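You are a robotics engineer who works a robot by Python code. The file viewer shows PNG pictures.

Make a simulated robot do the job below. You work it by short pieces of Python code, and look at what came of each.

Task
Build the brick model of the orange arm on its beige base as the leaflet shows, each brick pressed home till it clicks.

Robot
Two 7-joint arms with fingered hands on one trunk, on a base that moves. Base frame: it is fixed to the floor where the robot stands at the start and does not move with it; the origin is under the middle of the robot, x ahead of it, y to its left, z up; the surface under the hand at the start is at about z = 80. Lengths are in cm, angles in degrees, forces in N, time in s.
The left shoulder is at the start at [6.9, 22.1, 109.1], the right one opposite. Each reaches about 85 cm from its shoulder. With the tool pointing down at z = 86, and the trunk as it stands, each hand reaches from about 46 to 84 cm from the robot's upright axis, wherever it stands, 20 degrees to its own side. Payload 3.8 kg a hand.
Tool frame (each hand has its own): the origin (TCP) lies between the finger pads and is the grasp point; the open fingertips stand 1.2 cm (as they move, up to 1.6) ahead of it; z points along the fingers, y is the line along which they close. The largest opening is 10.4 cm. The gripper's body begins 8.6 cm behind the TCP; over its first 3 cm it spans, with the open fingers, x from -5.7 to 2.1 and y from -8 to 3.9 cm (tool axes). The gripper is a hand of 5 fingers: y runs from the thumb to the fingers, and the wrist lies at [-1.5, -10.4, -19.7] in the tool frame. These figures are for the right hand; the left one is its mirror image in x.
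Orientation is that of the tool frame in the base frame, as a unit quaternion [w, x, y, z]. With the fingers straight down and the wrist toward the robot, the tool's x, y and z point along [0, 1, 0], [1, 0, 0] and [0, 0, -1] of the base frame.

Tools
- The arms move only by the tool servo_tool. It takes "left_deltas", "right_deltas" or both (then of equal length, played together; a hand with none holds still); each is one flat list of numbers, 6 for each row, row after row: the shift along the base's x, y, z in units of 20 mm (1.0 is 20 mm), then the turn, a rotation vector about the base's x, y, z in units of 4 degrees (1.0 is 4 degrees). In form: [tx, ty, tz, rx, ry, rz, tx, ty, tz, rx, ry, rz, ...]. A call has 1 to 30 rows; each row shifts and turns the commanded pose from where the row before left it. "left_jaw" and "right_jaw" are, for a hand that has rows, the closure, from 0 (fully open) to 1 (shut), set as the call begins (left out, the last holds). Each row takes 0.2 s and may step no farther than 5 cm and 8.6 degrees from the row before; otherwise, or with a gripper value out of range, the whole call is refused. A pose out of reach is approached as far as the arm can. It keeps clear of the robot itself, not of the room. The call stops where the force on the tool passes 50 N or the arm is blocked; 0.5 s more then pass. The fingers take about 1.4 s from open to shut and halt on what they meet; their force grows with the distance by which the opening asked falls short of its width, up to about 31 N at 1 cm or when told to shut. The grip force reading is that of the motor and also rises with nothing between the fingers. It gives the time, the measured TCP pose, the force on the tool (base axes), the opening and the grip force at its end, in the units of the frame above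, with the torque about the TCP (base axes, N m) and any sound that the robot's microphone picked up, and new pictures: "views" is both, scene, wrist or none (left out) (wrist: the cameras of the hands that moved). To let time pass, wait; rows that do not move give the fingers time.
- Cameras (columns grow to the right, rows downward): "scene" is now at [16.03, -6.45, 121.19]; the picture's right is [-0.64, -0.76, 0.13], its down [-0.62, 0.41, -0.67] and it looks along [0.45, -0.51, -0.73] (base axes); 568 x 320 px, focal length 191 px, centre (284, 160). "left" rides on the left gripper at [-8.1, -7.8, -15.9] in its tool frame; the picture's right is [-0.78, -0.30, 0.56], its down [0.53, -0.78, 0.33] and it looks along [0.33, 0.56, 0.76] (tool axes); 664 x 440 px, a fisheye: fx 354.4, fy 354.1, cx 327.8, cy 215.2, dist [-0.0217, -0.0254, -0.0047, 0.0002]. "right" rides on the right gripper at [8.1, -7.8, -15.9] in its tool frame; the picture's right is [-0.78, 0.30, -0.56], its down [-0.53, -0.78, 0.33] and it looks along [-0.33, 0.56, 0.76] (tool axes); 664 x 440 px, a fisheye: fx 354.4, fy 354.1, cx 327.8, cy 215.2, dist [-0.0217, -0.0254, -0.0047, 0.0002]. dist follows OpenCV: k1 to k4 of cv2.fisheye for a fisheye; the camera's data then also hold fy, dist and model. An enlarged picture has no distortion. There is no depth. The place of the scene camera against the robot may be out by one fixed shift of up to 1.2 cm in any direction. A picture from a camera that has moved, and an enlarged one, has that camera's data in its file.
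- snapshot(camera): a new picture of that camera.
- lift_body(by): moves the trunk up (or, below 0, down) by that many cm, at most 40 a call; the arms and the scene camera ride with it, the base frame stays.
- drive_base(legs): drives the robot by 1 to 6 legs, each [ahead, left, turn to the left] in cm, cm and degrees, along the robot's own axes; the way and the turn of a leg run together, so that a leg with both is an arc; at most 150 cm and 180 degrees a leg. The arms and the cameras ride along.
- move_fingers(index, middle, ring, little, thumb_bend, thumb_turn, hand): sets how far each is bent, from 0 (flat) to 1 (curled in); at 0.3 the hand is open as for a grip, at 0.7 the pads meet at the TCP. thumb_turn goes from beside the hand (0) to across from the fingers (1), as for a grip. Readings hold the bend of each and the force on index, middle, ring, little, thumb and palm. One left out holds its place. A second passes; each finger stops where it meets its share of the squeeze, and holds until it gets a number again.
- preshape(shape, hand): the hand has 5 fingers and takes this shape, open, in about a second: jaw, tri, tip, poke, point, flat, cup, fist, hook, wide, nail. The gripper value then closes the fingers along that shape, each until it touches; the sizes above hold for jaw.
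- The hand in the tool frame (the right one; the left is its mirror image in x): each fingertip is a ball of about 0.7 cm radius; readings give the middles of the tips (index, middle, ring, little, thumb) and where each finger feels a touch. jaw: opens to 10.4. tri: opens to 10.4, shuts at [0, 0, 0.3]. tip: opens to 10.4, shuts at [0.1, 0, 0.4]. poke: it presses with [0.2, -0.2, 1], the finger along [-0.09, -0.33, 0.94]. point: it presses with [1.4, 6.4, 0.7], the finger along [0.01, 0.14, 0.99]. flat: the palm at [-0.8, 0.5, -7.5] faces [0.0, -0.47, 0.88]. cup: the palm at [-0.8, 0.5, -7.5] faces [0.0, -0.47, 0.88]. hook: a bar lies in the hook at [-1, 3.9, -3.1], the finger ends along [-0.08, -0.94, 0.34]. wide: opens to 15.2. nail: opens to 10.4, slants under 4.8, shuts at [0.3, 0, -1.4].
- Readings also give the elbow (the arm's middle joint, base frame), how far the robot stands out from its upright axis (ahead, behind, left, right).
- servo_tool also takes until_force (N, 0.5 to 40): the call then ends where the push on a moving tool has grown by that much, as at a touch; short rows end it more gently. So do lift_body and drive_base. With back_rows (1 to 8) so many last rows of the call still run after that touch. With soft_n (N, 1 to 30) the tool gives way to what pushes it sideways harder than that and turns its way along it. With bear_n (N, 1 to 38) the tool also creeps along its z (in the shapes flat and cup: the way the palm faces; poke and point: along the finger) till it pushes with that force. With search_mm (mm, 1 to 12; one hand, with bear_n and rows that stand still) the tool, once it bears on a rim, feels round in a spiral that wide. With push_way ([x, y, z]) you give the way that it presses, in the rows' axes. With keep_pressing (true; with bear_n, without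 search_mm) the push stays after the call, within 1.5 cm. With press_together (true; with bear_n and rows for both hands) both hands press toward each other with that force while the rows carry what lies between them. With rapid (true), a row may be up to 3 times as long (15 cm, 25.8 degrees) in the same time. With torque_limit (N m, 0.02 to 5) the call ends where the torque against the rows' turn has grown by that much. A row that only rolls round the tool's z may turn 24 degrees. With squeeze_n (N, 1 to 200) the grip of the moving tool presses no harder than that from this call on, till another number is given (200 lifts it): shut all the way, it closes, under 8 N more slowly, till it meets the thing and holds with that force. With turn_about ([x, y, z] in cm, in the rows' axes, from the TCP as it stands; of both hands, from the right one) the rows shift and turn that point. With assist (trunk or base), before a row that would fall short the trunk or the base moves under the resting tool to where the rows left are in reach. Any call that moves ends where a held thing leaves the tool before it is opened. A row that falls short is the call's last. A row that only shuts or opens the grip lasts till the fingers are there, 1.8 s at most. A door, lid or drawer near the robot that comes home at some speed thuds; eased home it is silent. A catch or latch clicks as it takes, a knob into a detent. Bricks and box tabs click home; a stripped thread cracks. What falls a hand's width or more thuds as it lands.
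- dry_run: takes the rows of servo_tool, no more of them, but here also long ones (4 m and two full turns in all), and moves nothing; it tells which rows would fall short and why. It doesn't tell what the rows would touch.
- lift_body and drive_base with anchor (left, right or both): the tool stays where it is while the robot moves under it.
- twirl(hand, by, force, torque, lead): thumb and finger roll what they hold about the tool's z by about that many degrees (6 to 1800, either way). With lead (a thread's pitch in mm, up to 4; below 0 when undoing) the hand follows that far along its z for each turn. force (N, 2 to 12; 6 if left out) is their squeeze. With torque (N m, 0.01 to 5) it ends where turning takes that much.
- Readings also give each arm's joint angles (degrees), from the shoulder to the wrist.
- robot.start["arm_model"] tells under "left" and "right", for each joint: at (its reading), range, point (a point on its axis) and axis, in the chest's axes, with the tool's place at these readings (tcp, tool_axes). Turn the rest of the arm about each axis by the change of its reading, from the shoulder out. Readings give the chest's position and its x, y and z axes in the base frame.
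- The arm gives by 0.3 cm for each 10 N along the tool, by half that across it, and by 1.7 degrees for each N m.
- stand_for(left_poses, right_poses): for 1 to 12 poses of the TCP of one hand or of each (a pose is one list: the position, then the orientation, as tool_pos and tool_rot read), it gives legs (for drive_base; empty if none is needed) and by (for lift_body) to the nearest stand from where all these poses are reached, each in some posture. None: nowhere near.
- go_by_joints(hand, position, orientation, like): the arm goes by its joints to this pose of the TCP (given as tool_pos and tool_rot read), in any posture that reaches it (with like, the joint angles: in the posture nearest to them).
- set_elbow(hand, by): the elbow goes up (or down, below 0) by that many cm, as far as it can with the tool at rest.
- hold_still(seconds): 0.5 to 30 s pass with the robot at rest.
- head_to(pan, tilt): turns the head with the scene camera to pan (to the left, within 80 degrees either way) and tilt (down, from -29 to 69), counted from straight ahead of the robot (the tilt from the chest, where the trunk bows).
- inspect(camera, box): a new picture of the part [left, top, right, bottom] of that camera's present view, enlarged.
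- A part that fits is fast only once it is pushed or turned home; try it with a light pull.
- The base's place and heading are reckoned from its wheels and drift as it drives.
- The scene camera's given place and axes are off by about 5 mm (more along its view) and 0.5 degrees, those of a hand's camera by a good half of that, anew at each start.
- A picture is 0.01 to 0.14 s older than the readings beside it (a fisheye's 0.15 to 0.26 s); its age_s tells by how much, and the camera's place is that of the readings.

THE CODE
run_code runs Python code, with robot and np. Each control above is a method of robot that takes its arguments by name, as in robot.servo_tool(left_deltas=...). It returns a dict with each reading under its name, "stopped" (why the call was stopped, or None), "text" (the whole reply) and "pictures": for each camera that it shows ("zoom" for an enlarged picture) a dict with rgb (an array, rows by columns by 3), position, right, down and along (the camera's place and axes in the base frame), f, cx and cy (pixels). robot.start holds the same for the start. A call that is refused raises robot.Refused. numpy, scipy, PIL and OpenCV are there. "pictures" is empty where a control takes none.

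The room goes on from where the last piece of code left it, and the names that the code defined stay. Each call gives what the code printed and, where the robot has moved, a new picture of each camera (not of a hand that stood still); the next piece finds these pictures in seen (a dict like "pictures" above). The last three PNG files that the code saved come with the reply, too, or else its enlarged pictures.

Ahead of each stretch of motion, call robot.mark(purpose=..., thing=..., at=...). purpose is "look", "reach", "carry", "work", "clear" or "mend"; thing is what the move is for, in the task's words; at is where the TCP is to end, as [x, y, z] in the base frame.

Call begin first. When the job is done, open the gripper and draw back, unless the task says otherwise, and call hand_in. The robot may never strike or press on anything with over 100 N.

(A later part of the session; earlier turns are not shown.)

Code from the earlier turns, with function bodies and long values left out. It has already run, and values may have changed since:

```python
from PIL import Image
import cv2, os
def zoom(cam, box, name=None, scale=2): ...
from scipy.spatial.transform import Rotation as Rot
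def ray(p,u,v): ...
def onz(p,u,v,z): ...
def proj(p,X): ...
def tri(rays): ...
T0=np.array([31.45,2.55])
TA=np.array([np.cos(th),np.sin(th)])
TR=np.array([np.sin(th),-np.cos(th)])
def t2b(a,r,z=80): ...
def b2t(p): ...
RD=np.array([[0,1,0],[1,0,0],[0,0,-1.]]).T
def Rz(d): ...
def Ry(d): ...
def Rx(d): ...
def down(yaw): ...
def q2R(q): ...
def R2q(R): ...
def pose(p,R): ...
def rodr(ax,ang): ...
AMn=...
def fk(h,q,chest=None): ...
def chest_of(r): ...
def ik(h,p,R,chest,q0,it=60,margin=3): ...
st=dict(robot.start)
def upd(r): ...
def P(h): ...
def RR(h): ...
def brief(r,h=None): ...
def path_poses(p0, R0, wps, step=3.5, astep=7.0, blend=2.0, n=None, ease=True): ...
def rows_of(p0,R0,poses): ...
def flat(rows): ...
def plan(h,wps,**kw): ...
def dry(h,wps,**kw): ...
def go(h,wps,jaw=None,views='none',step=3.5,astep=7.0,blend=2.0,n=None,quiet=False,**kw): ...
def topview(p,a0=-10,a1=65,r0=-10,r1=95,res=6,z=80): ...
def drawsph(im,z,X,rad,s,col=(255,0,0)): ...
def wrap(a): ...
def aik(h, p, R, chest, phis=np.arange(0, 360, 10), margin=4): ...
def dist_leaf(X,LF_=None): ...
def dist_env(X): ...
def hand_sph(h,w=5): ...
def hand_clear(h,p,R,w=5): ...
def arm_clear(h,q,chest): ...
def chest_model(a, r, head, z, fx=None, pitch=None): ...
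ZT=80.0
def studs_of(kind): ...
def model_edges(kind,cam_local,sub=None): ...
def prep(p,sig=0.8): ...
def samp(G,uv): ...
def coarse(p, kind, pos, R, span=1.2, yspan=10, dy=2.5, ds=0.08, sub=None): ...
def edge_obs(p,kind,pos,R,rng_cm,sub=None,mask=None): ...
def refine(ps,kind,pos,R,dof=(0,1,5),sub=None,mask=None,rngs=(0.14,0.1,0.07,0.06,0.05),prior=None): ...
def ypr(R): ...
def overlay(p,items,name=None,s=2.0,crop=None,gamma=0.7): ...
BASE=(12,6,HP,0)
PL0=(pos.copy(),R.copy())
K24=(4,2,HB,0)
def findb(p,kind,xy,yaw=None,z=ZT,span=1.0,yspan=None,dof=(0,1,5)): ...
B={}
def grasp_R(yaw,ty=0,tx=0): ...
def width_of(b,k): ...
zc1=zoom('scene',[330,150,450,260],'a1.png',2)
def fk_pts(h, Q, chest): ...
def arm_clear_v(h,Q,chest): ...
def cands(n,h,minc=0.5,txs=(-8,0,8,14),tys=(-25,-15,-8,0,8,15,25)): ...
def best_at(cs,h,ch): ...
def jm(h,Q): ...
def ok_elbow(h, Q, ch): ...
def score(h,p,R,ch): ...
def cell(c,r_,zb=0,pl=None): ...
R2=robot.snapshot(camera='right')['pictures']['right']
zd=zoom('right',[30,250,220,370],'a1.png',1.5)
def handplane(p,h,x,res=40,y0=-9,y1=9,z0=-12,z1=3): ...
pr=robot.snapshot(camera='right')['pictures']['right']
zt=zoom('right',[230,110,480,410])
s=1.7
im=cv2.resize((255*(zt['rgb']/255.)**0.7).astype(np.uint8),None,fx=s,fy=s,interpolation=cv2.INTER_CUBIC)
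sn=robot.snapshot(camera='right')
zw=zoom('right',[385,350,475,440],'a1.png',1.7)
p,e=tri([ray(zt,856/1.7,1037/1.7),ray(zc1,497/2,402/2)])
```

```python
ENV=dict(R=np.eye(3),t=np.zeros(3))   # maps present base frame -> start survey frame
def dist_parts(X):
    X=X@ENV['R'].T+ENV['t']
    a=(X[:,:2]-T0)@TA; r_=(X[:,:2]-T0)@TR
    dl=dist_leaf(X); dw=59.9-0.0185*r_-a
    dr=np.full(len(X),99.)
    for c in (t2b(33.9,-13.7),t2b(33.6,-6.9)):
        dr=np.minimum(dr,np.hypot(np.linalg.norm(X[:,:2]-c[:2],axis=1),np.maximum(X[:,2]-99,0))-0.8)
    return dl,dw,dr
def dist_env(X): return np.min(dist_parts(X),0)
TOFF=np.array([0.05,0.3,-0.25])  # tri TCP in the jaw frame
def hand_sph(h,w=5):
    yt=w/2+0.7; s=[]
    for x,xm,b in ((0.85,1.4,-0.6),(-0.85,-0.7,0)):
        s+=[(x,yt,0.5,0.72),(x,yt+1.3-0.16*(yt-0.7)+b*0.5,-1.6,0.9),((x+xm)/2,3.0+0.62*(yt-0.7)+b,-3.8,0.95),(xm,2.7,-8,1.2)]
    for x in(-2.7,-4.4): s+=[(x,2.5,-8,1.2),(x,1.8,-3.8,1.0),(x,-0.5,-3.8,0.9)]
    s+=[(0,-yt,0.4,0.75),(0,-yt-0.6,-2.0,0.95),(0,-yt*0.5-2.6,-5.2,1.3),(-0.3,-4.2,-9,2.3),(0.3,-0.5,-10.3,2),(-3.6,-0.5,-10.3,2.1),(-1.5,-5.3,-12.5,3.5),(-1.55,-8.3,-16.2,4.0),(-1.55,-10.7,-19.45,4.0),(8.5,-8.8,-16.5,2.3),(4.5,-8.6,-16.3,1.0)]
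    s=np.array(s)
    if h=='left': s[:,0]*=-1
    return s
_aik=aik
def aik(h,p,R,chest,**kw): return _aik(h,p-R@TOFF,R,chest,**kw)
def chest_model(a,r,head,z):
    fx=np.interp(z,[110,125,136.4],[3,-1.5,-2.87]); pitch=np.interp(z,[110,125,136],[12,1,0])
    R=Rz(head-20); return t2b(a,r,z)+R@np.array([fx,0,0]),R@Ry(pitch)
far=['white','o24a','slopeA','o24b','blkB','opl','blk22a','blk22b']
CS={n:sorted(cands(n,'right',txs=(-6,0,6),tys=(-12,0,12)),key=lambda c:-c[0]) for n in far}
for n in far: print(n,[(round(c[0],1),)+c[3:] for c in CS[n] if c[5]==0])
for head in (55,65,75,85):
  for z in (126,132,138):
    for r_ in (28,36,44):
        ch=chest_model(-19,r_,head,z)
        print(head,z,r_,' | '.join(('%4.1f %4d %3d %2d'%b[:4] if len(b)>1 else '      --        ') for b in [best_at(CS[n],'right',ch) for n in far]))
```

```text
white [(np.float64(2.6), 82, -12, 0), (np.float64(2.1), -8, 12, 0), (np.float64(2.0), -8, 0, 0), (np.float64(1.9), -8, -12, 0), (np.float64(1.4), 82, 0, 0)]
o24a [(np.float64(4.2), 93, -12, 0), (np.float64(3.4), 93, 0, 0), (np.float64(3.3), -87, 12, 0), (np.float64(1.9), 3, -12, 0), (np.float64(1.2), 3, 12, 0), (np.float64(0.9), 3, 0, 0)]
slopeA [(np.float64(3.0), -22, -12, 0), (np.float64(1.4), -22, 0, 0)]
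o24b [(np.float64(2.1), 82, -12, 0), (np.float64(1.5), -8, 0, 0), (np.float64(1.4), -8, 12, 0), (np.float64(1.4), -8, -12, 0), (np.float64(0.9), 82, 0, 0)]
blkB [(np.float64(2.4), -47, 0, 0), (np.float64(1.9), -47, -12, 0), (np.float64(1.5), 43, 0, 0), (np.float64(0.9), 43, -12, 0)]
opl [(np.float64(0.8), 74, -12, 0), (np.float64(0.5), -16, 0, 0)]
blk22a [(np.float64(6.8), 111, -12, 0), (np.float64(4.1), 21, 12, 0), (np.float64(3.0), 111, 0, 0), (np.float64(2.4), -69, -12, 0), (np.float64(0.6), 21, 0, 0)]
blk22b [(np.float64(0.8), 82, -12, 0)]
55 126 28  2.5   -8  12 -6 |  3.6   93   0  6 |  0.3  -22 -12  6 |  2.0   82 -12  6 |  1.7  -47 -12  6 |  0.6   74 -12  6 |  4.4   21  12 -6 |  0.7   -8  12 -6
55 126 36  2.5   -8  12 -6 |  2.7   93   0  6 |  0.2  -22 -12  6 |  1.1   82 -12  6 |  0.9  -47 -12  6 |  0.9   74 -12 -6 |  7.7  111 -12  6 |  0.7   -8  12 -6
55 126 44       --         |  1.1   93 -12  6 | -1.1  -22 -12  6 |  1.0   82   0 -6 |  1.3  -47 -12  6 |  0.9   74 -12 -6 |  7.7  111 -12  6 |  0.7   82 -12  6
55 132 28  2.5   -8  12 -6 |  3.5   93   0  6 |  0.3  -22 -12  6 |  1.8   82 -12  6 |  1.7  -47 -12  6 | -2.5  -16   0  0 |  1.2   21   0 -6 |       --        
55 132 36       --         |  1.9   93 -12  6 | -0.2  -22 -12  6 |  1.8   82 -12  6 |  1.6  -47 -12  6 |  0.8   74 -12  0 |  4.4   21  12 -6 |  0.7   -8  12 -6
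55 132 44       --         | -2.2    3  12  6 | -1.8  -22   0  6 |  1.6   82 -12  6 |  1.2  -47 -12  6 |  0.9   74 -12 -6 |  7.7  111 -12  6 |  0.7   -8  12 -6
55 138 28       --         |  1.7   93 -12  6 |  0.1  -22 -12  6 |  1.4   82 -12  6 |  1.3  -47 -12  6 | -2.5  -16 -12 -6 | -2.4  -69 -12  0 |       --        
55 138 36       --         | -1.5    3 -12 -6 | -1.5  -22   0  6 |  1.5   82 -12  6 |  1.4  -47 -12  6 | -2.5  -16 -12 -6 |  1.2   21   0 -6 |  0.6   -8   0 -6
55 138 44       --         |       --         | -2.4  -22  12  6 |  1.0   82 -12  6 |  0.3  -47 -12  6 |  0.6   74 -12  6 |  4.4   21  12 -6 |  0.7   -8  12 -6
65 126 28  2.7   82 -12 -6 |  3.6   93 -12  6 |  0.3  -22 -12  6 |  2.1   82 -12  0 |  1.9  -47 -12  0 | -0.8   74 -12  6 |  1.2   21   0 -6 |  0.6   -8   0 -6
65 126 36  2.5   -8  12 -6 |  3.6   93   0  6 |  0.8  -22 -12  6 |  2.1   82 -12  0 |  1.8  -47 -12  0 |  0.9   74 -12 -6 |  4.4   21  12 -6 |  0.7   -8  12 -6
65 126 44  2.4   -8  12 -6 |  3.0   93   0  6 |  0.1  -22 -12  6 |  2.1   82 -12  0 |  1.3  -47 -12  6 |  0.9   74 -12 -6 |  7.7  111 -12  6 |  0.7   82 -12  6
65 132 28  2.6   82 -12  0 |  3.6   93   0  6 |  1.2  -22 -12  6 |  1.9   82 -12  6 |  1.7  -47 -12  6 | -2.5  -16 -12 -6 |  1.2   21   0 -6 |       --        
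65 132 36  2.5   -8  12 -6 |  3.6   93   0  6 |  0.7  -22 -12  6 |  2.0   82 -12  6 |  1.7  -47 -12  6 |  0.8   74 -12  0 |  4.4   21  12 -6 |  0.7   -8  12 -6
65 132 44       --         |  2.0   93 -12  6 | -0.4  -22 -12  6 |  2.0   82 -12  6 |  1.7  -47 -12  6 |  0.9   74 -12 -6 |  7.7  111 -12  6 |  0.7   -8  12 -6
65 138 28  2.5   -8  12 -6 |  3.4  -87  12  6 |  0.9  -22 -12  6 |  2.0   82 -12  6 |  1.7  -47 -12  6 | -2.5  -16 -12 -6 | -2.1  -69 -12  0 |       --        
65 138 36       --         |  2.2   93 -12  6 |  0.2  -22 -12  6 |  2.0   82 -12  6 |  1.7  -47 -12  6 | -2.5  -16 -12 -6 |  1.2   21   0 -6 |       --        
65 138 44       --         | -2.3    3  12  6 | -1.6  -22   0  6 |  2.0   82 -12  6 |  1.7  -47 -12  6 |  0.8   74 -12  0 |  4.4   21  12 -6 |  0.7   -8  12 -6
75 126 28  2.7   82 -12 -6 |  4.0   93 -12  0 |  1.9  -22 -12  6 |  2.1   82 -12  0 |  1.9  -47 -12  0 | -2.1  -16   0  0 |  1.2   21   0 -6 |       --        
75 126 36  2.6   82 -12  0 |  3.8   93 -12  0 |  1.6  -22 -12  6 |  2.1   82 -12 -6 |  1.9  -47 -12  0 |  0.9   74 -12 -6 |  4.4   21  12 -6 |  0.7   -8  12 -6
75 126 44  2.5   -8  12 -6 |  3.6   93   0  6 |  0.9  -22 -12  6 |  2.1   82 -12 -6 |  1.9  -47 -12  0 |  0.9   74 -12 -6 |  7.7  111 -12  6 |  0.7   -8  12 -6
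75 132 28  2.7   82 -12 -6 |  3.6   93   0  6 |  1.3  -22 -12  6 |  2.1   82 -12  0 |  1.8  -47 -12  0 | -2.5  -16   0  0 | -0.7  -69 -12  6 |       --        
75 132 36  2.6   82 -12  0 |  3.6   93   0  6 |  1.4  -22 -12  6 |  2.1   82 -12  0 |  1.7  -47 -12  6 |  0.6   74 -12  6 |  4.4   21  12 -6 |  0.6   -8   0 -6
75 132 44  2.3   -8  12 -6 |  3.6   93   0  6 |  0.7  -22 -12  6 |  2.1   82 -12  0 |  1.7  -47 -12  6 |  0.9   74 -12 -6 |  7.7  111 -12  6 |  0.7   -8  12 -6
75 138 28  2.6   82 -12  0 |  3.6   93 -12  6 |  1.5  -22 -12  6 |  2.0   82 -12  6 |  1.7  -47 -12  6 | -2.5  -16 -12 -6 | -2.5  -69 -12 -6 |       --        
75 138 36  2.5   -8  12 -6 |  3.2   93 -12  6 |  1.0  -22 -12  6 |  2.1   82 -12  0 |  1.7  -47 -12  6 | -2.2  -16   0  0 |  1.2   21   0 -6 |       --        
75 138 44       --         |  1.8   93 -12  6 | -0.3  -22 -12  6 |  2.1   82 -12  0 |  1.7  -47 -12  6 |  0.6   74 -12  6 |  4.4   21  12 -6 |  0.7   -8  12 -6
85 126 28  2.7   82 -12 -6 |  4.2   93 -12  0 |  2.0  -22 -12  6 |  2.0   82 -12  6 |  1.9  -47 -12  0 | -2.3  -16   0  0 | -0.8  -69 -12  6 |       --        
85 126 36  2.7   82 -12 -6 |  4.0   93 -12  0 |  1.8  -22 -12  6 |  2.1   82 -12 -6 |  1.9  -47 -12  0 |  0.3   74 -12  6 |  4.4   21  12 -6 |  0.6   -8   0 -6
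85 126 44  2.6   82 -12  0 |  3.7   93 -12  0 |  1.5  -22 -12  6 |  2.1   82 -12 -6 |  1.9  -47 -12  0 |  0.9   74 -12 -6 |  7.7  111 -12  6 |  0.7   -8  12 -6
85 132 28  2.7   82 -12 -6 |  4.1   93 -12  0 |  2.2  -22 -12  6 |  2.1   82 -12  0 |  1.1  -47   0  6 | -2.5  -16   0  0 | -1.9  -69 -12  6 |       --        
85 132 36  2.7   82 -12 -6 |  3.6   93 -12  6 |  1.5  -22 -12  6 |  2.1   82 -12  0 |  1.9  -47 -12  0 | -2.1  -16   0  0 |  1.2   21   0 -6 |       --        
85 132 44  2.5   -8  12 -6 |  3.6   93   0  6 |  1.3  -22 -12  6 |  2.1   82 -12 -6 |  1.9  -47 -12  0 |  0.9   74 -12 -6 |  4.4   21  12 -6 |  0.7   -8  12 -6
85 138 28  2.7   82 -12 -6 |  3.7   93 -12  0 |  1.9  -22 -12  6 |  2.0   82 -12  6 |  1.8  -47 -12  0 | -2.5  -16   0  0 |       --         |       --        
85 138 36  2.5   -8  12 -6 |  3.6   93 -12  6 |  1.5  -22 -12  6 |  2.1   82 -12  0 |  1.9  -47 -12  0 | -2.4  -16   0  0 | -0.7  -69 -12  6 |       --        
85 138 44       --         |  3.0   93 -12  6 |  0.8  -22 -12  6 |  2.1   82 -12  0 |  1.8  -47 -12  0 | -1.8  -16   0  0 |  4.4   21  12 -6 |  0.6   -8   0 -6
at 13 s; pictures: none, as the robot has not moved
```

```python
_fk=fk
def fkt(h,q,chest):
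    p,R,pts,axs=_fk(h,q,chest); return p+R@TOFF,R,pts,axs
def track(h,q0,poses,chest,k_null=0.0,sub=3):
    m=AMn[h]; lo,hi=m['rng'][:,0],m['rng'][:,1]; q=np.array(q0,float); out=[]; errs=[]
    pa,Ra,_,_=fkt(h,q,chest)
    for pb,Rb in poses:
        rv=Rot.from_matrix(Rb@Ra.T).as_rotvec()
        for s in np.arange(1,sub+1)/sub:
            p=pa+(pb-pa)*s; R=Rot.from_rotvec(rv*s).as_matrix()@Ra
            for it in range(6):
                pp,RR_,pts,axs=fkt(h,q,chest); e=np.r_[p-pp,20*Rot.from_matrix(R@RR_.T).as_rotvec()]
                if it and np.linalg.norm(e)<0.01: break
                J=np.vstack([np.cross(axs,pp-pts).T,20*axs.T]); free=np.ones(7)
                for _ in range(3):
                    Jf=J*free; Ji=Jf.T@np.linalg.inv(Jf@Jf.T+0.5*np.eye(6)); dq=np.degrees(Ji@e)
                    if it==0 and k_null:
                        g=np.maximum(0,1-(q-lo)/30)-np.maximum(0,1-(hi-q)/30); dq=dq+k_null*(np.eye(7)-Ji@Jf)@(g*free)
                    bad=((q+dq<lo)|(q+dq>hi))&(free>0)
                    if not bad.any(): break
                    free[bad]=0
                q=np.clip(q+dq,lo,hi)
        pp,RR_,_,_=fkt(h,q,chest); errs.append(np.linalg.norm(np.r_[pb-pp,20*Rot.from_matrix(Rb@RR_.T).as_rotvec()])); out.append(q.copy()); pa,Ra=pb,Rb
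    return np.array(out),np.array(errs)
CH1=chest_model(-19,36,72,136.4)
bL=B['blkL']; yL=bL['yaw']+90; pre=bL['pos']+[0,0,30]
Q=aik('right',pre,down(yL),CH1); Q=Q[(Q[:,1]<95)&ok_elbow('right',Q,CH1)]
pl=cell(8.5,3.5,2.0)
seq=[(bL['pos']+[0,0,2],down(yL)),(bL['pos']+[0,0,8],down(yL)),(pl+[0,0,5],down(-11)),(pl,down(-11)),(pl+[0,0,7],down(-11))]
bF=B['blkF']
seqA=seq+[(bF['pos']+[0,0,8],down(bF['yaw'])),(bF['pos']+[0,0,2],down(bF['yaw'])),(bF['pos']+[0,0,8],down(bF['yaw'])),(cell(8.5,1.5,7),down(79)),(cell(8.5,1.5,2),down(79))]
seqB=seq+[(bF['pos']+[0,0,8],down(bF['yaw']-180)),(bF['pos']+[0,0,2],down(bF['yaw']-180)),(bF['pos']+[0,0,8],down(bF['yaw']-180)),(cell(8.5,1.5,7),down(-101)),(cell(8.5,1.5,2),down(-101))]
for q in Q:
    s=''
    for sq in (seq,seqA,seqB):
        qs,e=track('right',q,path_poses(pre,down(yL),sq,ease=False),CH1,k_null=1)
        s+=' | jm %3d err %.2f step %3d self %d'%(jm('right',qs).min(),e.max(),np.abs(np.diff(qs,axis=0)).max(),ok_elbow('right',qs,CH1).all())
    print(q.round().astype(int),s)
```

```text
[   6    5   13  130  -11 -102   19]  | jm   6 err 0.01 step   8 self 0 | jm   0 err 0.00 step  26 self 0 | jm   0 err 2.07 step   8 self 0
[   8   -4   16  130  -17 -100   10]  | jm   0 err 0.01 step   8 self 0 | jm   0 err 0.00 step  28 self 0 | jm   0 err 2.08 step   9 self 0
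[ 84  85 -98 130  43 -78  90]  | jm  16 err 0.01 step   8 self 1 | jm   0 err 0.01 step  10 self 1 | jm   0 err 2.09 step  35 self 0
[ 20  80 -30 130  39 -83  83]  | jm  14 err 0.00 step   7 self 1 | jm   6 err 0.01 step  12 self 1 | jm   0 err 2.13 step  10 self 0
[  6  71 -14 130  35 -88  76]  | jm  15 err 0.00 step   7 self 1 | jm   6 err 0.01 step  13 self 1 | jm   0 err 2.13 step   7 self 0
[  2  61  -6 130  29 -93  69]  | jm  16 err 0.00 step   6 self 1 | jm   4 err 0.00 step  13 self 1 | jm   0 err 2.13 step   7 self 0
[  1  52  -2 130  24 -97  61]  | jm  16 err 0.00 step   6 self 1 | jm   0 err 0.00 step  13 self 1 | jm   0 err 2.07 step   7 self 0
[   1   43    1  130   17 -100   53]  | jm  16 err 0.00 step   6 self 1 | jm   0 err 0.00 step  13 self 1 | jm   0 err 2.09 step   7 self 0
[   1   33    4  130   11 -102   45]  | jm  16 err 0.00 step   7 self 1 | jm   0 err 0.00 step  21 self 1 | jm   0 err 2.08 step   7 self 0
[   2   24    7  130    4 -103   36]  | jm  16 err 0.01 step   7 self 1 | jm   0 err 0.00 step  19 self 1 | jm   0 err 2.07 step   7 self 0
[   4   14   10  130   -4 -103   27]  | jm  13 err 0.01 step   7 self 0 | jm   0 err 0.01 step  23 self 0 | jm   0 err 2.08 step   8 self 0
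[  84   85  -98  130 -137   78  -90]  | jm   0 err 0.01 step  15 self 1 | jm   0 err 12.94 step  97 self 0 | jm   0 err 0.01 step  16 self 1
[  20   80  -30  130 -141   83  -97]  | jm   0 err 0.01 step  30 self 1 | jm   0 err 12.94 step  96 self 0 | jm   0 err 0.01 step  29 self 1
[   6   71  -14  130 -145   88 -104]  | jm   0 err 0.01 step  30 self 1 | jm   0 err 12.94 step  96 self 0 | jm   0 err 0.01 step  31 self 1
[   2   61   -6  130 -151   93 -111]  | jm   0 err 0.01 step  31 self 1 | jm   0 err 12.95 step 110 self 0 | jm   0 err 0.01 step  31 self 1
[   1   52   -2  130 -156   97 -119]  | jm   0 err 0.01 step  31 self 1 | jm   0 err 12.95 step  97 self 0 | jm   0 err 0.01 step  31 self 1
at 13 s; pictures: none, as the robot has not moved
```

```python
q=Q[4]
for sq in (seqA,):
    ps=path_poses(pre,down(yL),sq,ease=False); qs,e=track('right',q,ps,CH1,k_null=1)
    S_,E_,M_,W_=fk_pts('right',qs,CH1)
    for i in range(0,len(qs),2): print(i,b2t(ps[i][0]).round(),round(ps[i][0][2]),round(ypr(ps[i][1]@RD.T)[0]+20),qs[i].round().astype(int),'elbow',b2t(E_[i]).round(),round(E_[i][2]))
```

```text
0 [27.  8.] 107 36 [  4  69 -16 128  30 -85  78] elbow [29. 47.] 125
2 [27.  8.] 100 36 [  1  64 -23 122  20 -78  79] elbow [28. 47.] 123
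4 [27.  8.] 93 36 [  0  58 -28 113  12 -71  80] elbow [26. 47.] 120
6 [27.  8.] 86 36 [  0  51 -33 101   5 -63  82] elbow [24. 46.] 117
8 [27.  8.] 85 36 [  0  50 -34 100   4 -62  82] elbow [23. 46.] 116
10 [24. 10.] 88 29 [ -4  51 -32 110   1 -74  89] elbow [23. 47.] 117
12 [18. 14.] 87 17 [ -9  44 -34 117  -7 -88 101] elbow [20. 49.] 114
14 [14. 17.] 85 9 [-12  38 -38 115 -14 -94 110] elbow [17. 49.] 112
16 [14. 17.] 86 9 [-12  38 -37 117 -14 -95 109] elbow [17. 49.] 112
18 [13. 21.] 89 16 [-19  47 -37 129 -15 -94 108] elbow [20. 53.] 115
20 [11. 27.] 89 29 [-31  59 -42 135 -23 -85 113] elbow [23. 56.] 121
22 [ 8. 34.] 89 42 [-41  69 -49 137 -38 -78 119] elbow [25. 56.] 126
24 [ 6. 40.] 88 55 [-47  74 -57 134 -55 -73 124] elbow [26. 56.] 128
26 [ 4. 47.] 88 69 [-51  75 -65 127 -71 -71 127] elbow [26. 57.] 129
28 [ 4. 47.] 82 70 [-46  67 -65 115 -72 -65 128] elbow [24. 59.] 126
30 [ 4. 46.] 88 71 [-48  76 -67 128 -71 -70 126] elbow [27. 56.] 129
32 [ 6. 40.] 88 77 [-41  81 -63 133 -61 -61 117] elbow [28. 54.] 130
34 [ 7. 33.] 88 84 [-33  83 -57 134 -49 -50 107] elbow [29. 52.] 131
36 [ 9. 26.] 87 91 [-23  82 -52 132 -32 -39  91] elbow [29. 51.] 130
38 [10. 19.] 87 97 [-10  77 -52 126  -8 -30  67] elbow [29. 50.] 127
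40 [11. 18.] 82 99 [ -5  67 -55 113  -5 -25  58] elbow [27. 49.] 123
at 13 s; pictures: none, as the robot has not moved
```

```python
def full_clear(h,qs,chest,w=5,table=False):
    qs=np.atleast_2d(qs); a=arm_clear_v(h,qs,chest); hc=[]
    for q in qs:
        p,R,_,_=fkt(h,q,chest); hc.append(hand_clear(h,p,R,w))
    return a,np.array(hc)
qpre=Q[4].copy(); Cn=chest_of(st)
ppre,Rpre,_,_=fkt('right',qpre,Cn); print(ppre,b2t(ppre),ypr(Rpre@RD.T))
q0=np.array(st['right_joint angles']); print(q0,fkt('right',q0,Cn)[0],P('right'))
qs=q0+(qpre-q0)*np.linspace(0,1,11)[:,None]
for q in qs:
    p,R,_,_=fkt('right',q,Cn); print(b2t(p).round(),round(p[2]),ypr(R@RD.T).round(),np.round(full_clear('right',q,Cn,10),1).ravel())
def se2_leg(d,dth):
    t=np.radians(dth)
    V=np.eye(2) if abs(t)<1e-6 else np.array([[np.sin(t),-(1-np.cos(t))],[1-np.cos(t),np.sin(t)]])/t
    return np.linalg.solve(V,d)
bx,by,bh=st['robot x, y, heading']; goal=t2b(-19.5,36)[:2]
d=Rz(-bh)[:2,:2]@(goal-[bx,by]); dth=52-bh; v=se2_leg(d,dth); print(d,v,dth)
for s in np.linspace(0,1,6):
    t=np.radians(dth*s)+1e-9; V=np.array([[np.sin(t),-(1-np.cos(t))],[1-np.cos(t),np.sin(t)]])/t
    xy=V@v*s+[bx,by]; a_,r_=b2t(xy); ch=chest_model(a_,r_,20+dth*s,136.4)
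    print(round(a_,1),round(r_,1),round(20+dth*s),np.round(full_clear('right',qpre,ch,10),1).ravel(),np.round(full_clear('left',st['left_joint angles'],ch,10),1).ravel())
```

```text
[ 40.71 -34.59 109.86] [21.4  31.73] [-36.04   0.1   -0.06]
[-43.3 130.4  42.5  36.5 115.  -70.5  -1.8] [ 55.06 -59.03 141.2 ] [ 54.85 -59.12 141.  ]
[43. 50.] 141 [-20.   0.  -0.] [26.6  8.6]
[40. 54.] 137 [-27.   5.  -4.] [27.5 11.2]
[37. 57.] 133 [-34.  10.  -7.] [28.6 14. ]
[34. 59.] 128 [-39.  13. -11.] [29.8 16.9]
[32. 60.] 123 [-43.  15. -14.] [31.2 13.9]
[29. 59.] 119 [-46.  15. -17.] [32.8 10.3]
[27. 56.] 115 [-46.  14. -18.] [31.1  8.2]
[26. 52.] 111 [-45.  12. -16.] [29.4  7.4]
[25. 46.] 109 [-42.   9. -13.] [29.1  7.1]
[23. 39.] 109 [-39.   5.  -8.] [30.3  7.6]
[21. 32.] 110 [-36.   0.  -0.] [32.9  9.4]
[  1.07 -24.72] [-10.25 -23.48] 52.1
-28.9 13.1 20 [33.   9.5] [47.5 32.9]
-28.8 18.2 30 [30.5  6.8] [49.7 36.8]
-27.7 23.2 41 [28.4  4.9] [51.3 39.6]
-25.7 28.0 51 [23.4  4.6] [53.  41.9]
-23.0 32.3 62 [18.3  8.9] [54.7 45. ]
-19.5 36.0 72 [14.8 12.3] [56.2 48.7]
at 13 s; pictures: none, as the robot has not moved
```

```python
robot.mark(purpose='reach',thing='black 2x4 brick',at=[float(x) for x in pre+[0,0,2]])
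r=upd(robot.go_by_joints(hand='right',position=[float(x) for x in ppre+[0,0,2]],orientation=R2q(Rpre),like=[float(x) for x in qpre])); brief(r,'right')
if not r['stopped'] and np.abs(np.array(r['right_joint angles'])-qpre).max()<25:
    r=upd(robot.drive_base(legs=[[float(v[0]),float(v[1]),float(dth)]])); brief(r); print(b2t(r['robot x, y, heading']),r['stands out'])
```

```text
right pos [40.65, -34.55, 111.73] ypr [-36.1    0.15  -0.05] F [0.5, -0.1, -0.4] T [0.01, -0.02, -0.01] w 10.19 g 0.2 ff [0.1, 0.0, 0.0, 0.0, 0.0, 0.0] q [8.3, 69.4, -11.8, 130.0, 36.3, -91.5, 74.0] elb [5.61, -49.17, 126.29]
 t 15.8 stopped None base [-0.21, 0.11, -0.1] chest [-2.93, -0.04, 136.59] {}
left pos [34.74, 14.5, 136.83] ypr [50.59 -0.11  0.04] F [0.3, 0.2, 0.1] T [0.0, 0.02, 0.01] w 10.35 g 0.1 ff [0.1, 0.0, 0.0, 0.1, 0.1, 0.0] q [82.1, 3.3, -44.6, 84.5, 35.1, -113.8, 49.2] elb [2.88, 13.51, 134.58]
right pos [53.03, -14.28, 111.85] ypr [14.38  0.09 -0.07] F [-0.5, -0.3, -0.5] T [0.0, 0.03, -0.02] w 10.19 g 0.0 ff [0.0, 0.0, 0.0, 0.0, 0.0, 0.0] q [8.3, 69.4, -11.8, 130.0, 36.4, -91.6, 74.0] elb [41.94, -50.83, 126.43]
 t 22.7 stopped stopped in leg 1: the robot was blocked (the scanner: something stands in the base's way); the commanded pose is now the measured one base [0.37, -23.55, 50.8] chest [-1.29, -26.03, 136.68] {'stops so far': 1, 'stopped in leg 1': "the robot was blocked (the scanner: something stands in the base's way); the commanded pose is now the measured one"}
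[-20.28  35.16] [59.0, 37.0, 35.7, 57.1]
at 23 s; pictures: scene, right, left
```

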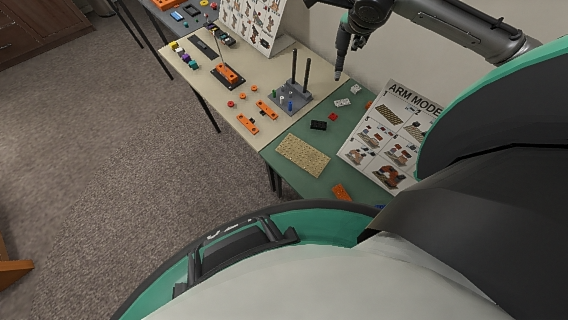

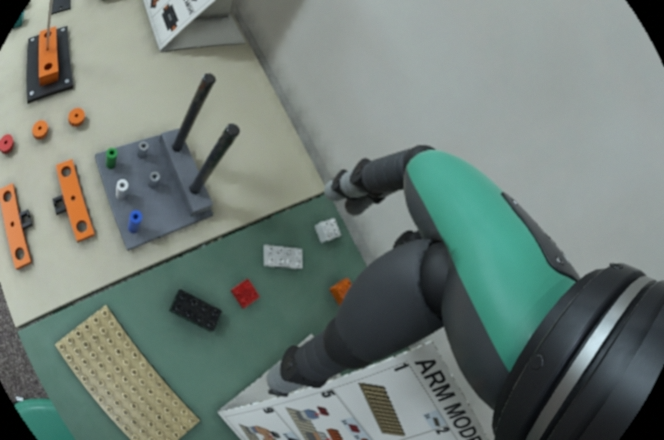

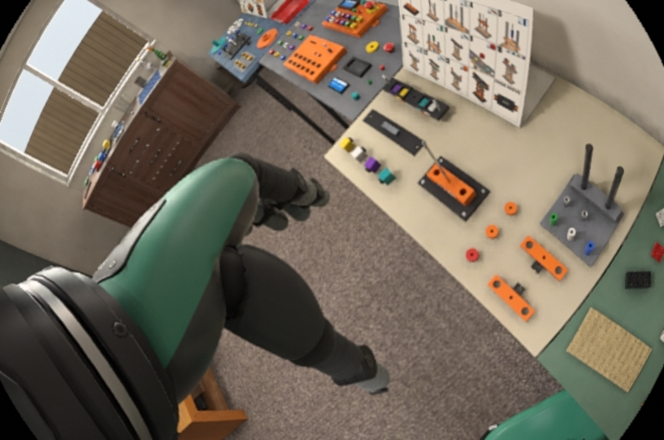

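```python
CAL=dict(dt=np.zeros(3),dr=np.zeros(3))   # right camera correction, in camera axes
def camR(p): 
    M=np.stack([p['right'],p['down'],p['along']],1); u,_,vt=np.linalg.svd(M); return u@vt
def corr(p,cam):
    p['raw']=(p['position'].copy(),camR(p)); p['cam']=cam
    if cam=='right':
        Rc=p['raw'][1]; p['position']=p['raw'][0]+Rc@CAL['dt']; Rc=Rc@Rot.from_rotvec(CAL['dr']).as_matrix()
        p['right'],p['down'],p['along']=Rc.T
    return p
def snap(cam): return corr(robot.snapshot(camera=cam)['pictures'][cam],cam)
def zoom_at(cam,X,rad,full=None):
    full=full or snap(cam); X=np.array(X,float); d=X-full['position']; d/=np.linalg.norm(d)
    e1=np.cross(d,full['down']); e1/=np.linalg.norm(e1); e2=np.cross(d,e1); an=np.linspace(0,2*np.pi,16,endpoint=False)
    u=proj(full,X+rad*(np.cos(an)[:,None]*e1+np.sin(an)[:,None]*e2)); H,W=full['rgb'].shape[:2]
    c=(u.min(0)+u.max(0))/2; hw=(u.max(0)-u.min(0))/2
    if cam!='scene': hw=hw*0.9
    box=[max(0,c[0]-hw[0]),max(0,c[1]-hw[1]),min(W,c[0]+hw[0]),min(H,c[1]+hw[1])]
    z=robot.inspect(camera=cam,box=[int(round(b)) for b in box])['pictures']['zoom']
    z=corr(z,cam); z['tool']=(P('right'),RR('right')); return z
def save(p,name,s=1.7,gamma=0.8): Image.fromarray(cv2.resize((255*(p['rgb']/255.)**gamma).astype(np.uint8),None,fx=s,fy=s,interpolation=cv2.INTER_CUBIC)).save(name)
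fr=snap('right'); fs=snap('scene')
zpr=zoom_at('right',PL0[0],11,fr); zps=zoom_at('scene',PL0[0],11,fs)
def fitplate(z,guess,span=0.7,yspan=2,dof=range(6),sub=None,mask=None):
    s,pos,R=coarse(z,BASE,guess[0],guess[1],span=span,yspan=yspan,dy=0.5,sub=sub)
    pos,R,info,_=refine(z,BASE,pos,R,dof=(0,1,2,5),sub=sub,mask=mask,rngs=(0.2,0.14,0.1))
    pos,R,info,_=refine(z,BASE,pos,R,dof=dof,sub=sub,mask=mask); info['s']=round(float(s),2); return pos,R,info
a=fitplate(zpr,PL0,span=2); print(a[0],ypr(a[1]),a[2]); b=fitplate(zps,PL0,span=2); print(b[0],ypr(b[1]),b[2])
overlay(zpr,[(BASE,a[0],a[1])],'a1.png',1.5); overlay(zps,[(BASE,b[0],b[1])],'a2.png',2.5)
```

```text
[ 39.41 -13.07  80.  ] [-100.31   -0.2     0.21] {'n': 3220, 'N': 3260, 'mad': 0.0102, 's': 0.8}
[ 38.15 -13.63  80.14] [-100.7     0.26    0.04] {'n': 3380, 'N': 3450, 'mad': 0.013, 's': 0.77}
at 23 s; pictures: a1.png, a2.png
```

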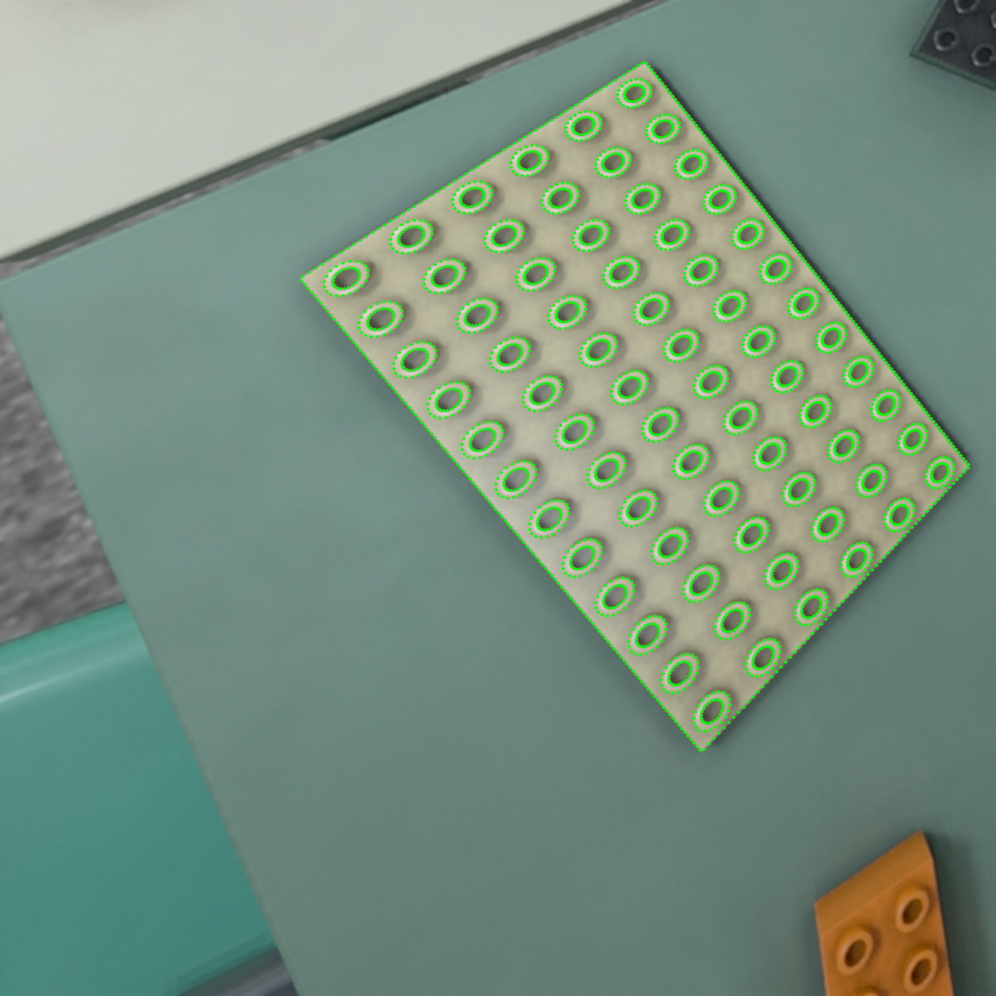

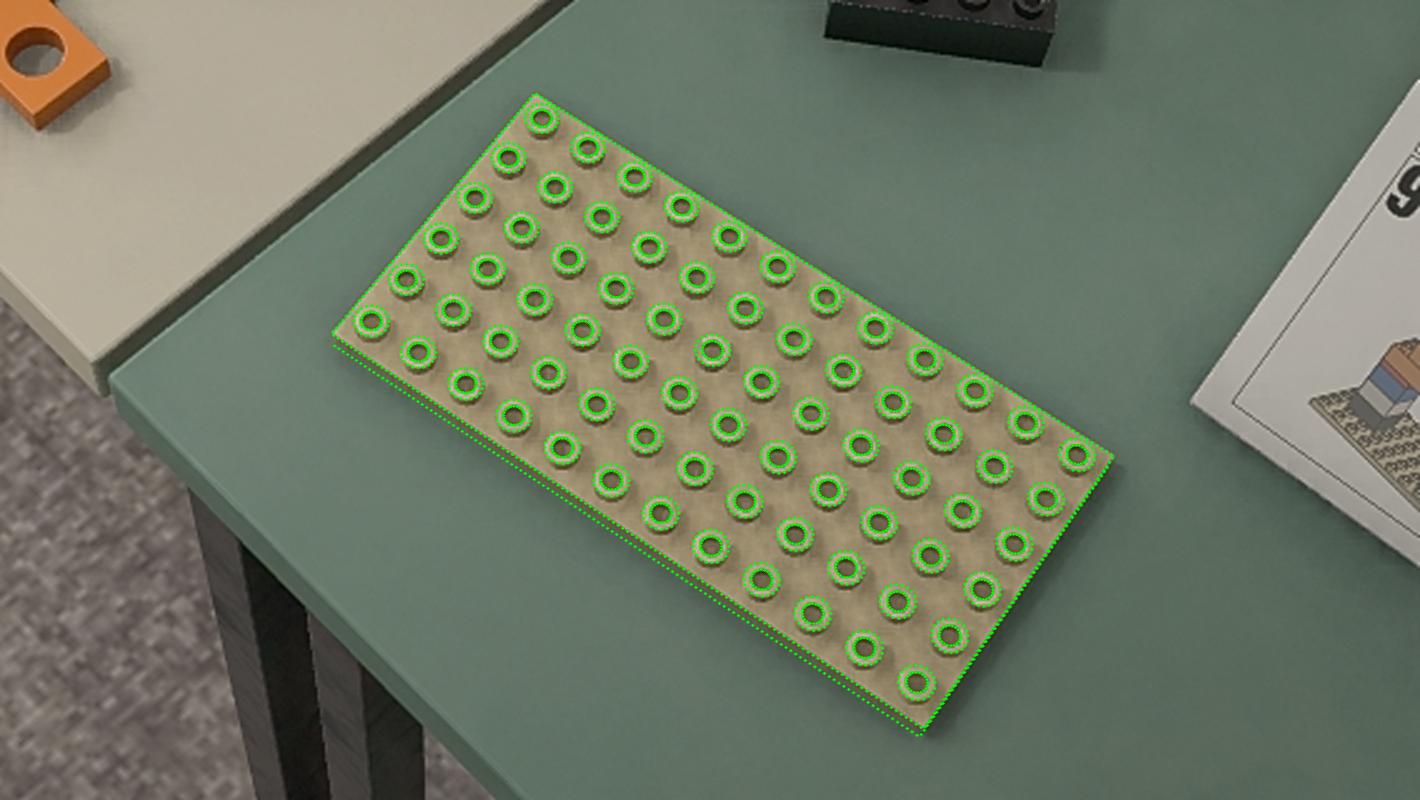

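```python
CALOBS=[(zpr,a[0],a[1])]; PL=(a[0],Rz(ypr(a[1])[0]))
def see(n,cam='right',rad=None,span=1.5,dof=(0,1,5),store=True,full=None,mask=None):
    b=B[n]; k=b['kind']; z=zoom_at(cam,b['pos']+[0,0,1],rad or (np.hypot(k[0],k[1])*0.8+span+0.8),full)
    s,pos,R=coarse(z,k,np.r_[b['pos'][:2],ZT],Rz(b['yaw']),span=span,yspan=6,dy=2,ds=0.1)
    pos,R,info,_=refine(z,k,pos,R,dof=dof,mask=mask); info['s']=round(float(s),2)
    print(n,cam,pos,'moved',pos-b['pos'],'ypr',ypr(R),'was',round(b['yaw'],1),info)
    if store: b['pos']=pos; b['yaw']=ypr(R)[0]
    return z,pos,R
import copy
B0=copy.deepcopy(B)
# survey positions of the left bricks as the right camera saw them from above
for n in ['white','wpl','red','o24a','slopeA','o24b','blkB']:
    pic=zd
    try:
        pos,R,info=findb(pic,B[n]['kind'],B[n]['pos'][:2],yaw=B[n]['yaw'],span=0.8); print(n,'survey R2',pos,pos-B[n]['pos'],round(ypr(R)[0],1),info)
    except Exception as e: print(n,'no')
tiles=[]
for n in ['blkL','red','wpl','white']:
    z,pos,R=see(n,full=fr); tiles.append(cv2.resize(overlay(z,[(B[n]['kind'],pos,R)],s=1.5,crop=40),(450,400)))
Image.fromarray(np.vstack([np.hstack(tiles[:2]),np.hstack(tiles[2:])])).save('a1.png')
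```

```text
white survey R2 [ 78.72 -22.18  80.  ] [ 0.39 -0.09  0.  ] -31.4 {'n': 42, 'N': 322, 'mad': 0.0196, 's': 0.16}
wpl survey R2 [ 69.62 -18.65  80.  ] [0.4  0.42 0.  ] -50.1 {'n': 319, 'N': 509, 'mad': 0.0224, 's': 0.61}
red survey R2 [ 61.25 -18.85  80.  ] [ 0.54 -0.91  0.  ] -17.5 {'n': 11, 'N': 265, 'mad': 0.0068, 's': 0.05}
o24a survey R2 [ 72.01 -31.6   80.  ] [0.09 0.16 0.  ] 73.5 {'n': 505, 'N': 545, 'mad': 0.0281, 's': 0.73}
slopeA survey R2 [ 69.96 -39.45  80.  ] [0.07 0.13 0.  ] 48.2 {'n': 187, 'N': 208, 'mad': 0.0323, 's': 0.62}
o24b survey R2 [ 67.59 -51.51  80.  ] [0.08 0.09 0.  ] 62.4 {'n': 492, 'N': 545, 'mad': 0.042, 's': 0.67}
blkB survey R2 [ 63.03 -61.09  80.  ] [0.08 0.08 0.  ] -66.5 {'n': 419, 'N': 545, 'mad': 0.0401, 's': 0.41}
blkL right [ 53.97 -13.66  80.  ] moved [0.19 0.36 0.  ] ypr [-73.22   0.     0.  ] was -74.0 {'n': 535, 'N': 545, 'mad': 0.0116, 's': 0.64}
red right [ 61.08 -17.53  80.  ] moved [0.36 0.41 0.  ] ypr [-14.53   0.     0.  ] was -15.6 {'n': 283, 'N': 286, 'mad': 0.01, 's': 0.75}
wpl right [ 69.79 -18.58  80.  ] moved [0.58 0.49 0.  ] ypr [-49.76   0.     0.  ] was -50.6 {'n': 497, 'N': 505, 'mad': 0.0082, 's': 0.72}
white right [ 79.16 -21.53  80.  ] moved [0.83 0.56 0.  ] ypr [-27.86   0.     0.  ] was -28.1 {'n': 300, 'N': 312, 'mad': 0.0077, 's': 0.8}
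at 23 s; pictures: a1.png
```

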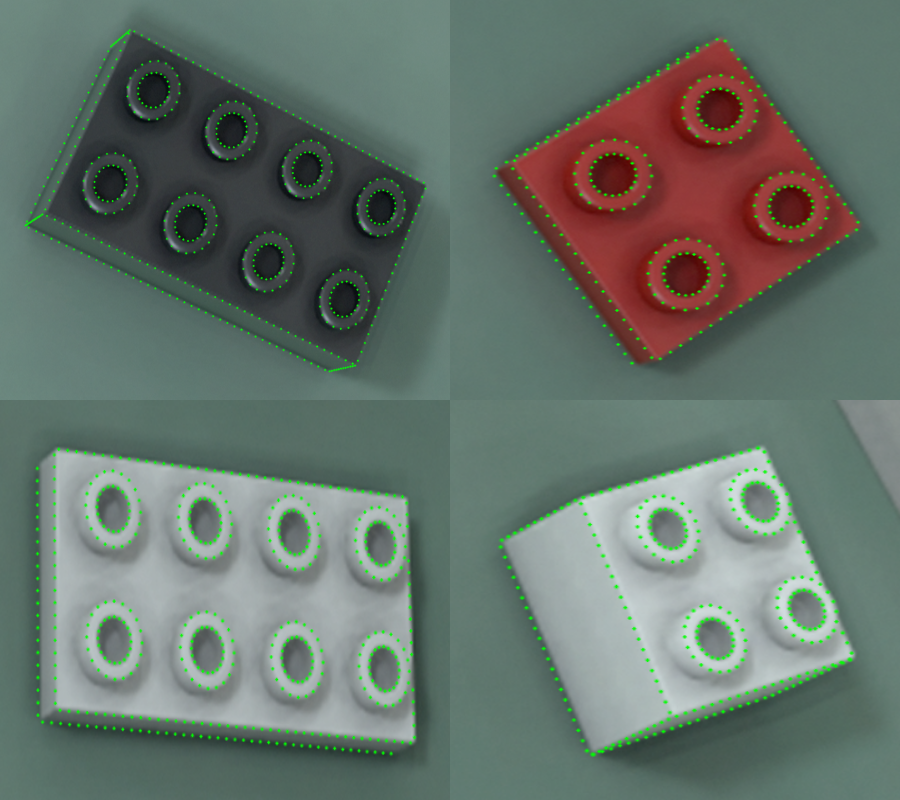

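```python
bL=B['blkL']; yL=bL['yaw']+90
tgt=bL['pos']+[0,0,5.5]
ps=path_poses(P('right'),RR('right'),[(tgt,down(yL))]); Cn=chest_of(st)
for kn in (0,1): qs,e=track('right',st['right_joint angles'],ps,Cn,k_null=kn); print(qs[-1],e.max())
print(np.min(full_clear('right',qs,Cn,8),1))
robot.mark(purpose='reach',thing='black 2x4 brick',at=[float(x) for x in bL['pos']+[0,0,2.1]])
r=go('right',[(tgt,down(yL))],jaw=0.5)
print(r['right_fingertips'],r['right_bend'])
fr=snap('right'); z,pos,R=see('blkL',span=0.6,dof=(0,1,2,5),store=False,full=fr); overlay(z,[(K24,pos,R)],'a1.png',1.5)
zs=zoom_at('scene',P('right')+[0,0,6],12); save(zs,'a2.png',2.5)
```

```text
[  1.42  49.26 -32.66  98.61   4.83 -60.32  78.07] 8.012209548590898e-05
[  1.48  49.33 -32.77  98.61   4.86 -60.32  78.15] 7.907195943160495e-05
[11.07  7.32]
right pos [53.84, -13.78, 85.45] ypr [16.99  0.07  0.09] F [0.2, -0.5, 1.1] T [0.01, 0.01, 0.0] w 5.16 g 0.1 ff [0.0, 0.0, 0.1, 0.0, 0.0, 0.0] q [1.3, 49.2, -32.0, 98.7, 5.3, -60.1, 77.4] elb [36.48, -47.97, 116.62]
 t 25.2 stopped None base [0.37, -23.55, 50.8] chest [-1.3, -26.03, 136.69] {"right joints allow a turn about the tool's z of": [150.0, -50.0], 'stops so far': 1}
[[0.86, 3.25, 0.47], [-0.82, 3.34, 0.46], [-2.47, -0.76, -5.52], [-3.7, -0.77, -6.15], [0.03, -3.37, 0.29]] [0.5, 0.5, 0.95, 0.96, 0.5, 1.0]
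blkL right [ 53.99 -13.74  79.87] moved [ 0.02 -0.08 -0.13] ypr [-73.34   0.     0.  ] was -73.2 {'n': 507, 'N': 541, 'mad': 0.0085, 's': 0.6}
at 25 s; pictures: scene, right, a1.png, a2.png
```

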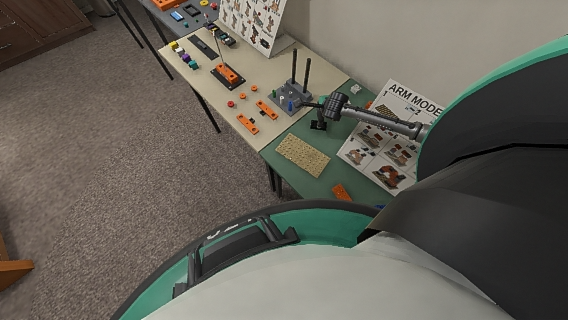

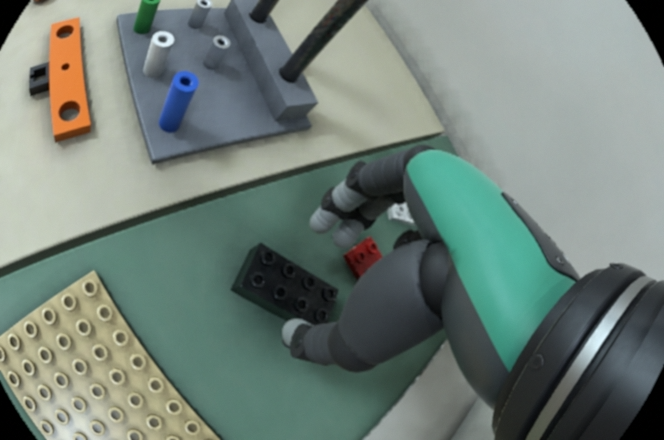

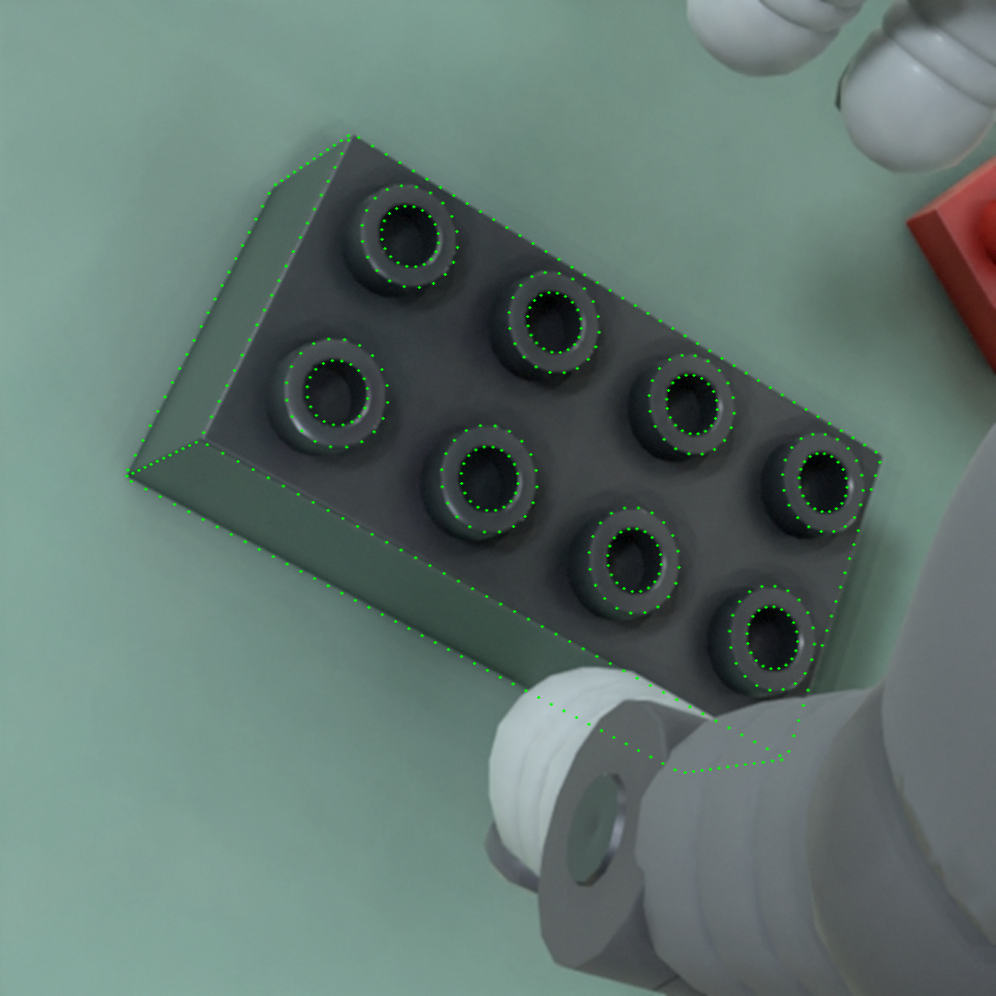

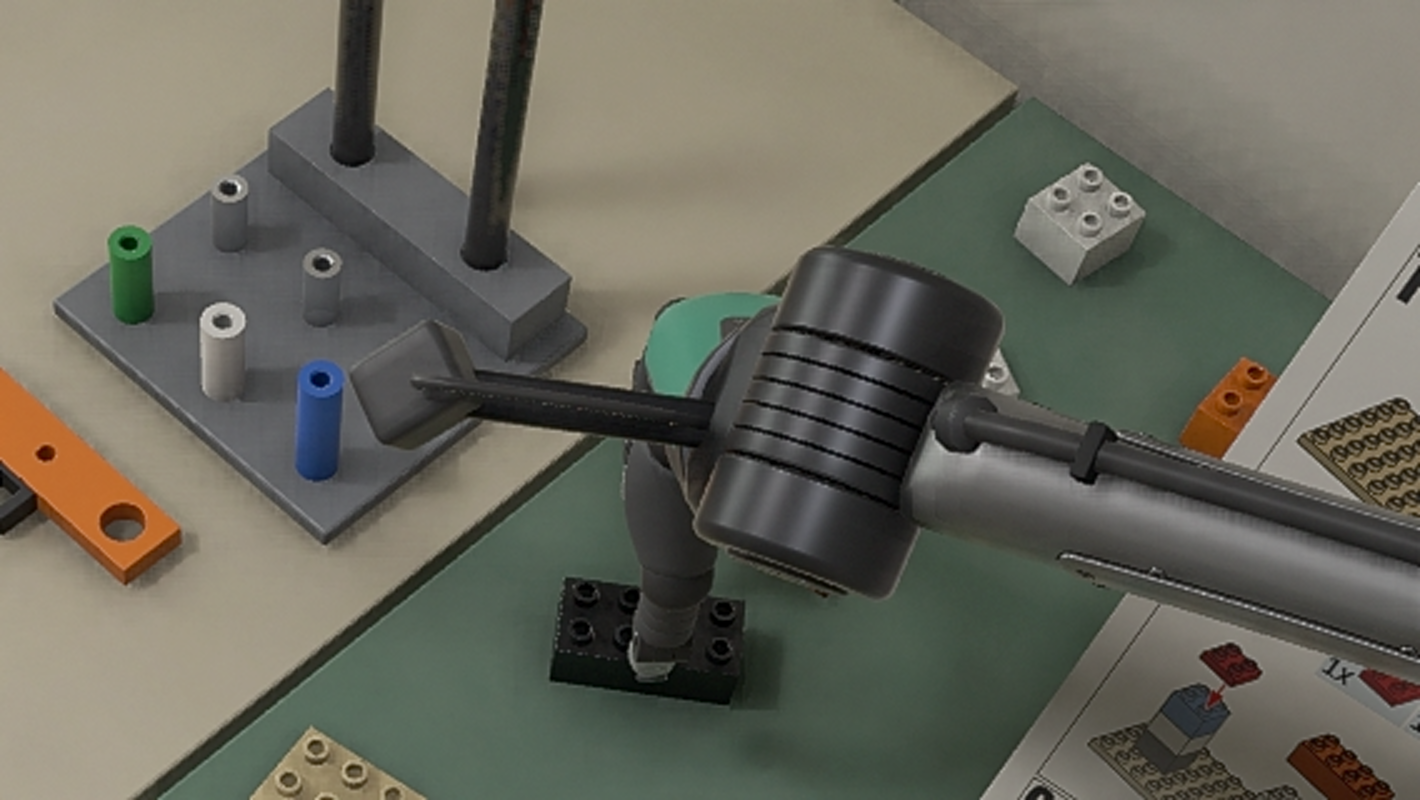

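```python
def tips_world(): return P('right')+np.array(st['right_fingertips'])@RR('right').T
zt2=zoom_at('right',P('right'),5.5,fr); s=1.7
im=cv2.resize((255*(zt2['rgb']/255.)**0.7).astype(np.uint8),None,fx=s,fy=s,interpolation=cv2.INTER_CUBIC)
def ballrim(z,X,rad):
    d=X-z['position']; d/=np.linalg.norm(d); e1=np.cross(d,[0,0,1.]); e1/=np.linalg.norm(e1); e2=np.cross(d,e1); an=np.linspace(0,2*np.pi,40)
    return proj(z,X+rad*(np.cos(an)[:,None]*e1+np.sin(an)[:,None]*e2))
for X in tips_world()[[0,1,4]]:
    cv2.polylines(im,[(ballrim(zt2,X,0.7)*s).astype(np.int32)],True,(255,0,0),1); print(proj(zt2,X)*s,zt2['f']*s/((X-zt2['position'])@zt2['along']))
Image.fromarray(im).save('a1.png')
zp2=zoom_at('right',cell(2.5,3,0),7,fr)
a=fitplate(zp2,PL,span=0.5); print(a[0],ypr(a[1]),a[2]); CALOBS.append((zp2,a[0],a[1])); overlay(zp2,[(BASE,a[0],a[1])],'a2.png',1.2)
```

```text
[[571.18 216.24]] 98.2706917552341
[[699.58 292.67]] 95.5276304416631
[[425.61 884.21]] 118.13652388034988
[ 39.36 -13.09  79.99] [-100.39   -0.09    0.06] {'n': 3103, 'N': 3236, 'mad': 0.0105, 's': 0.72}
at 25 s; pictures: a1.png, a2.png
```

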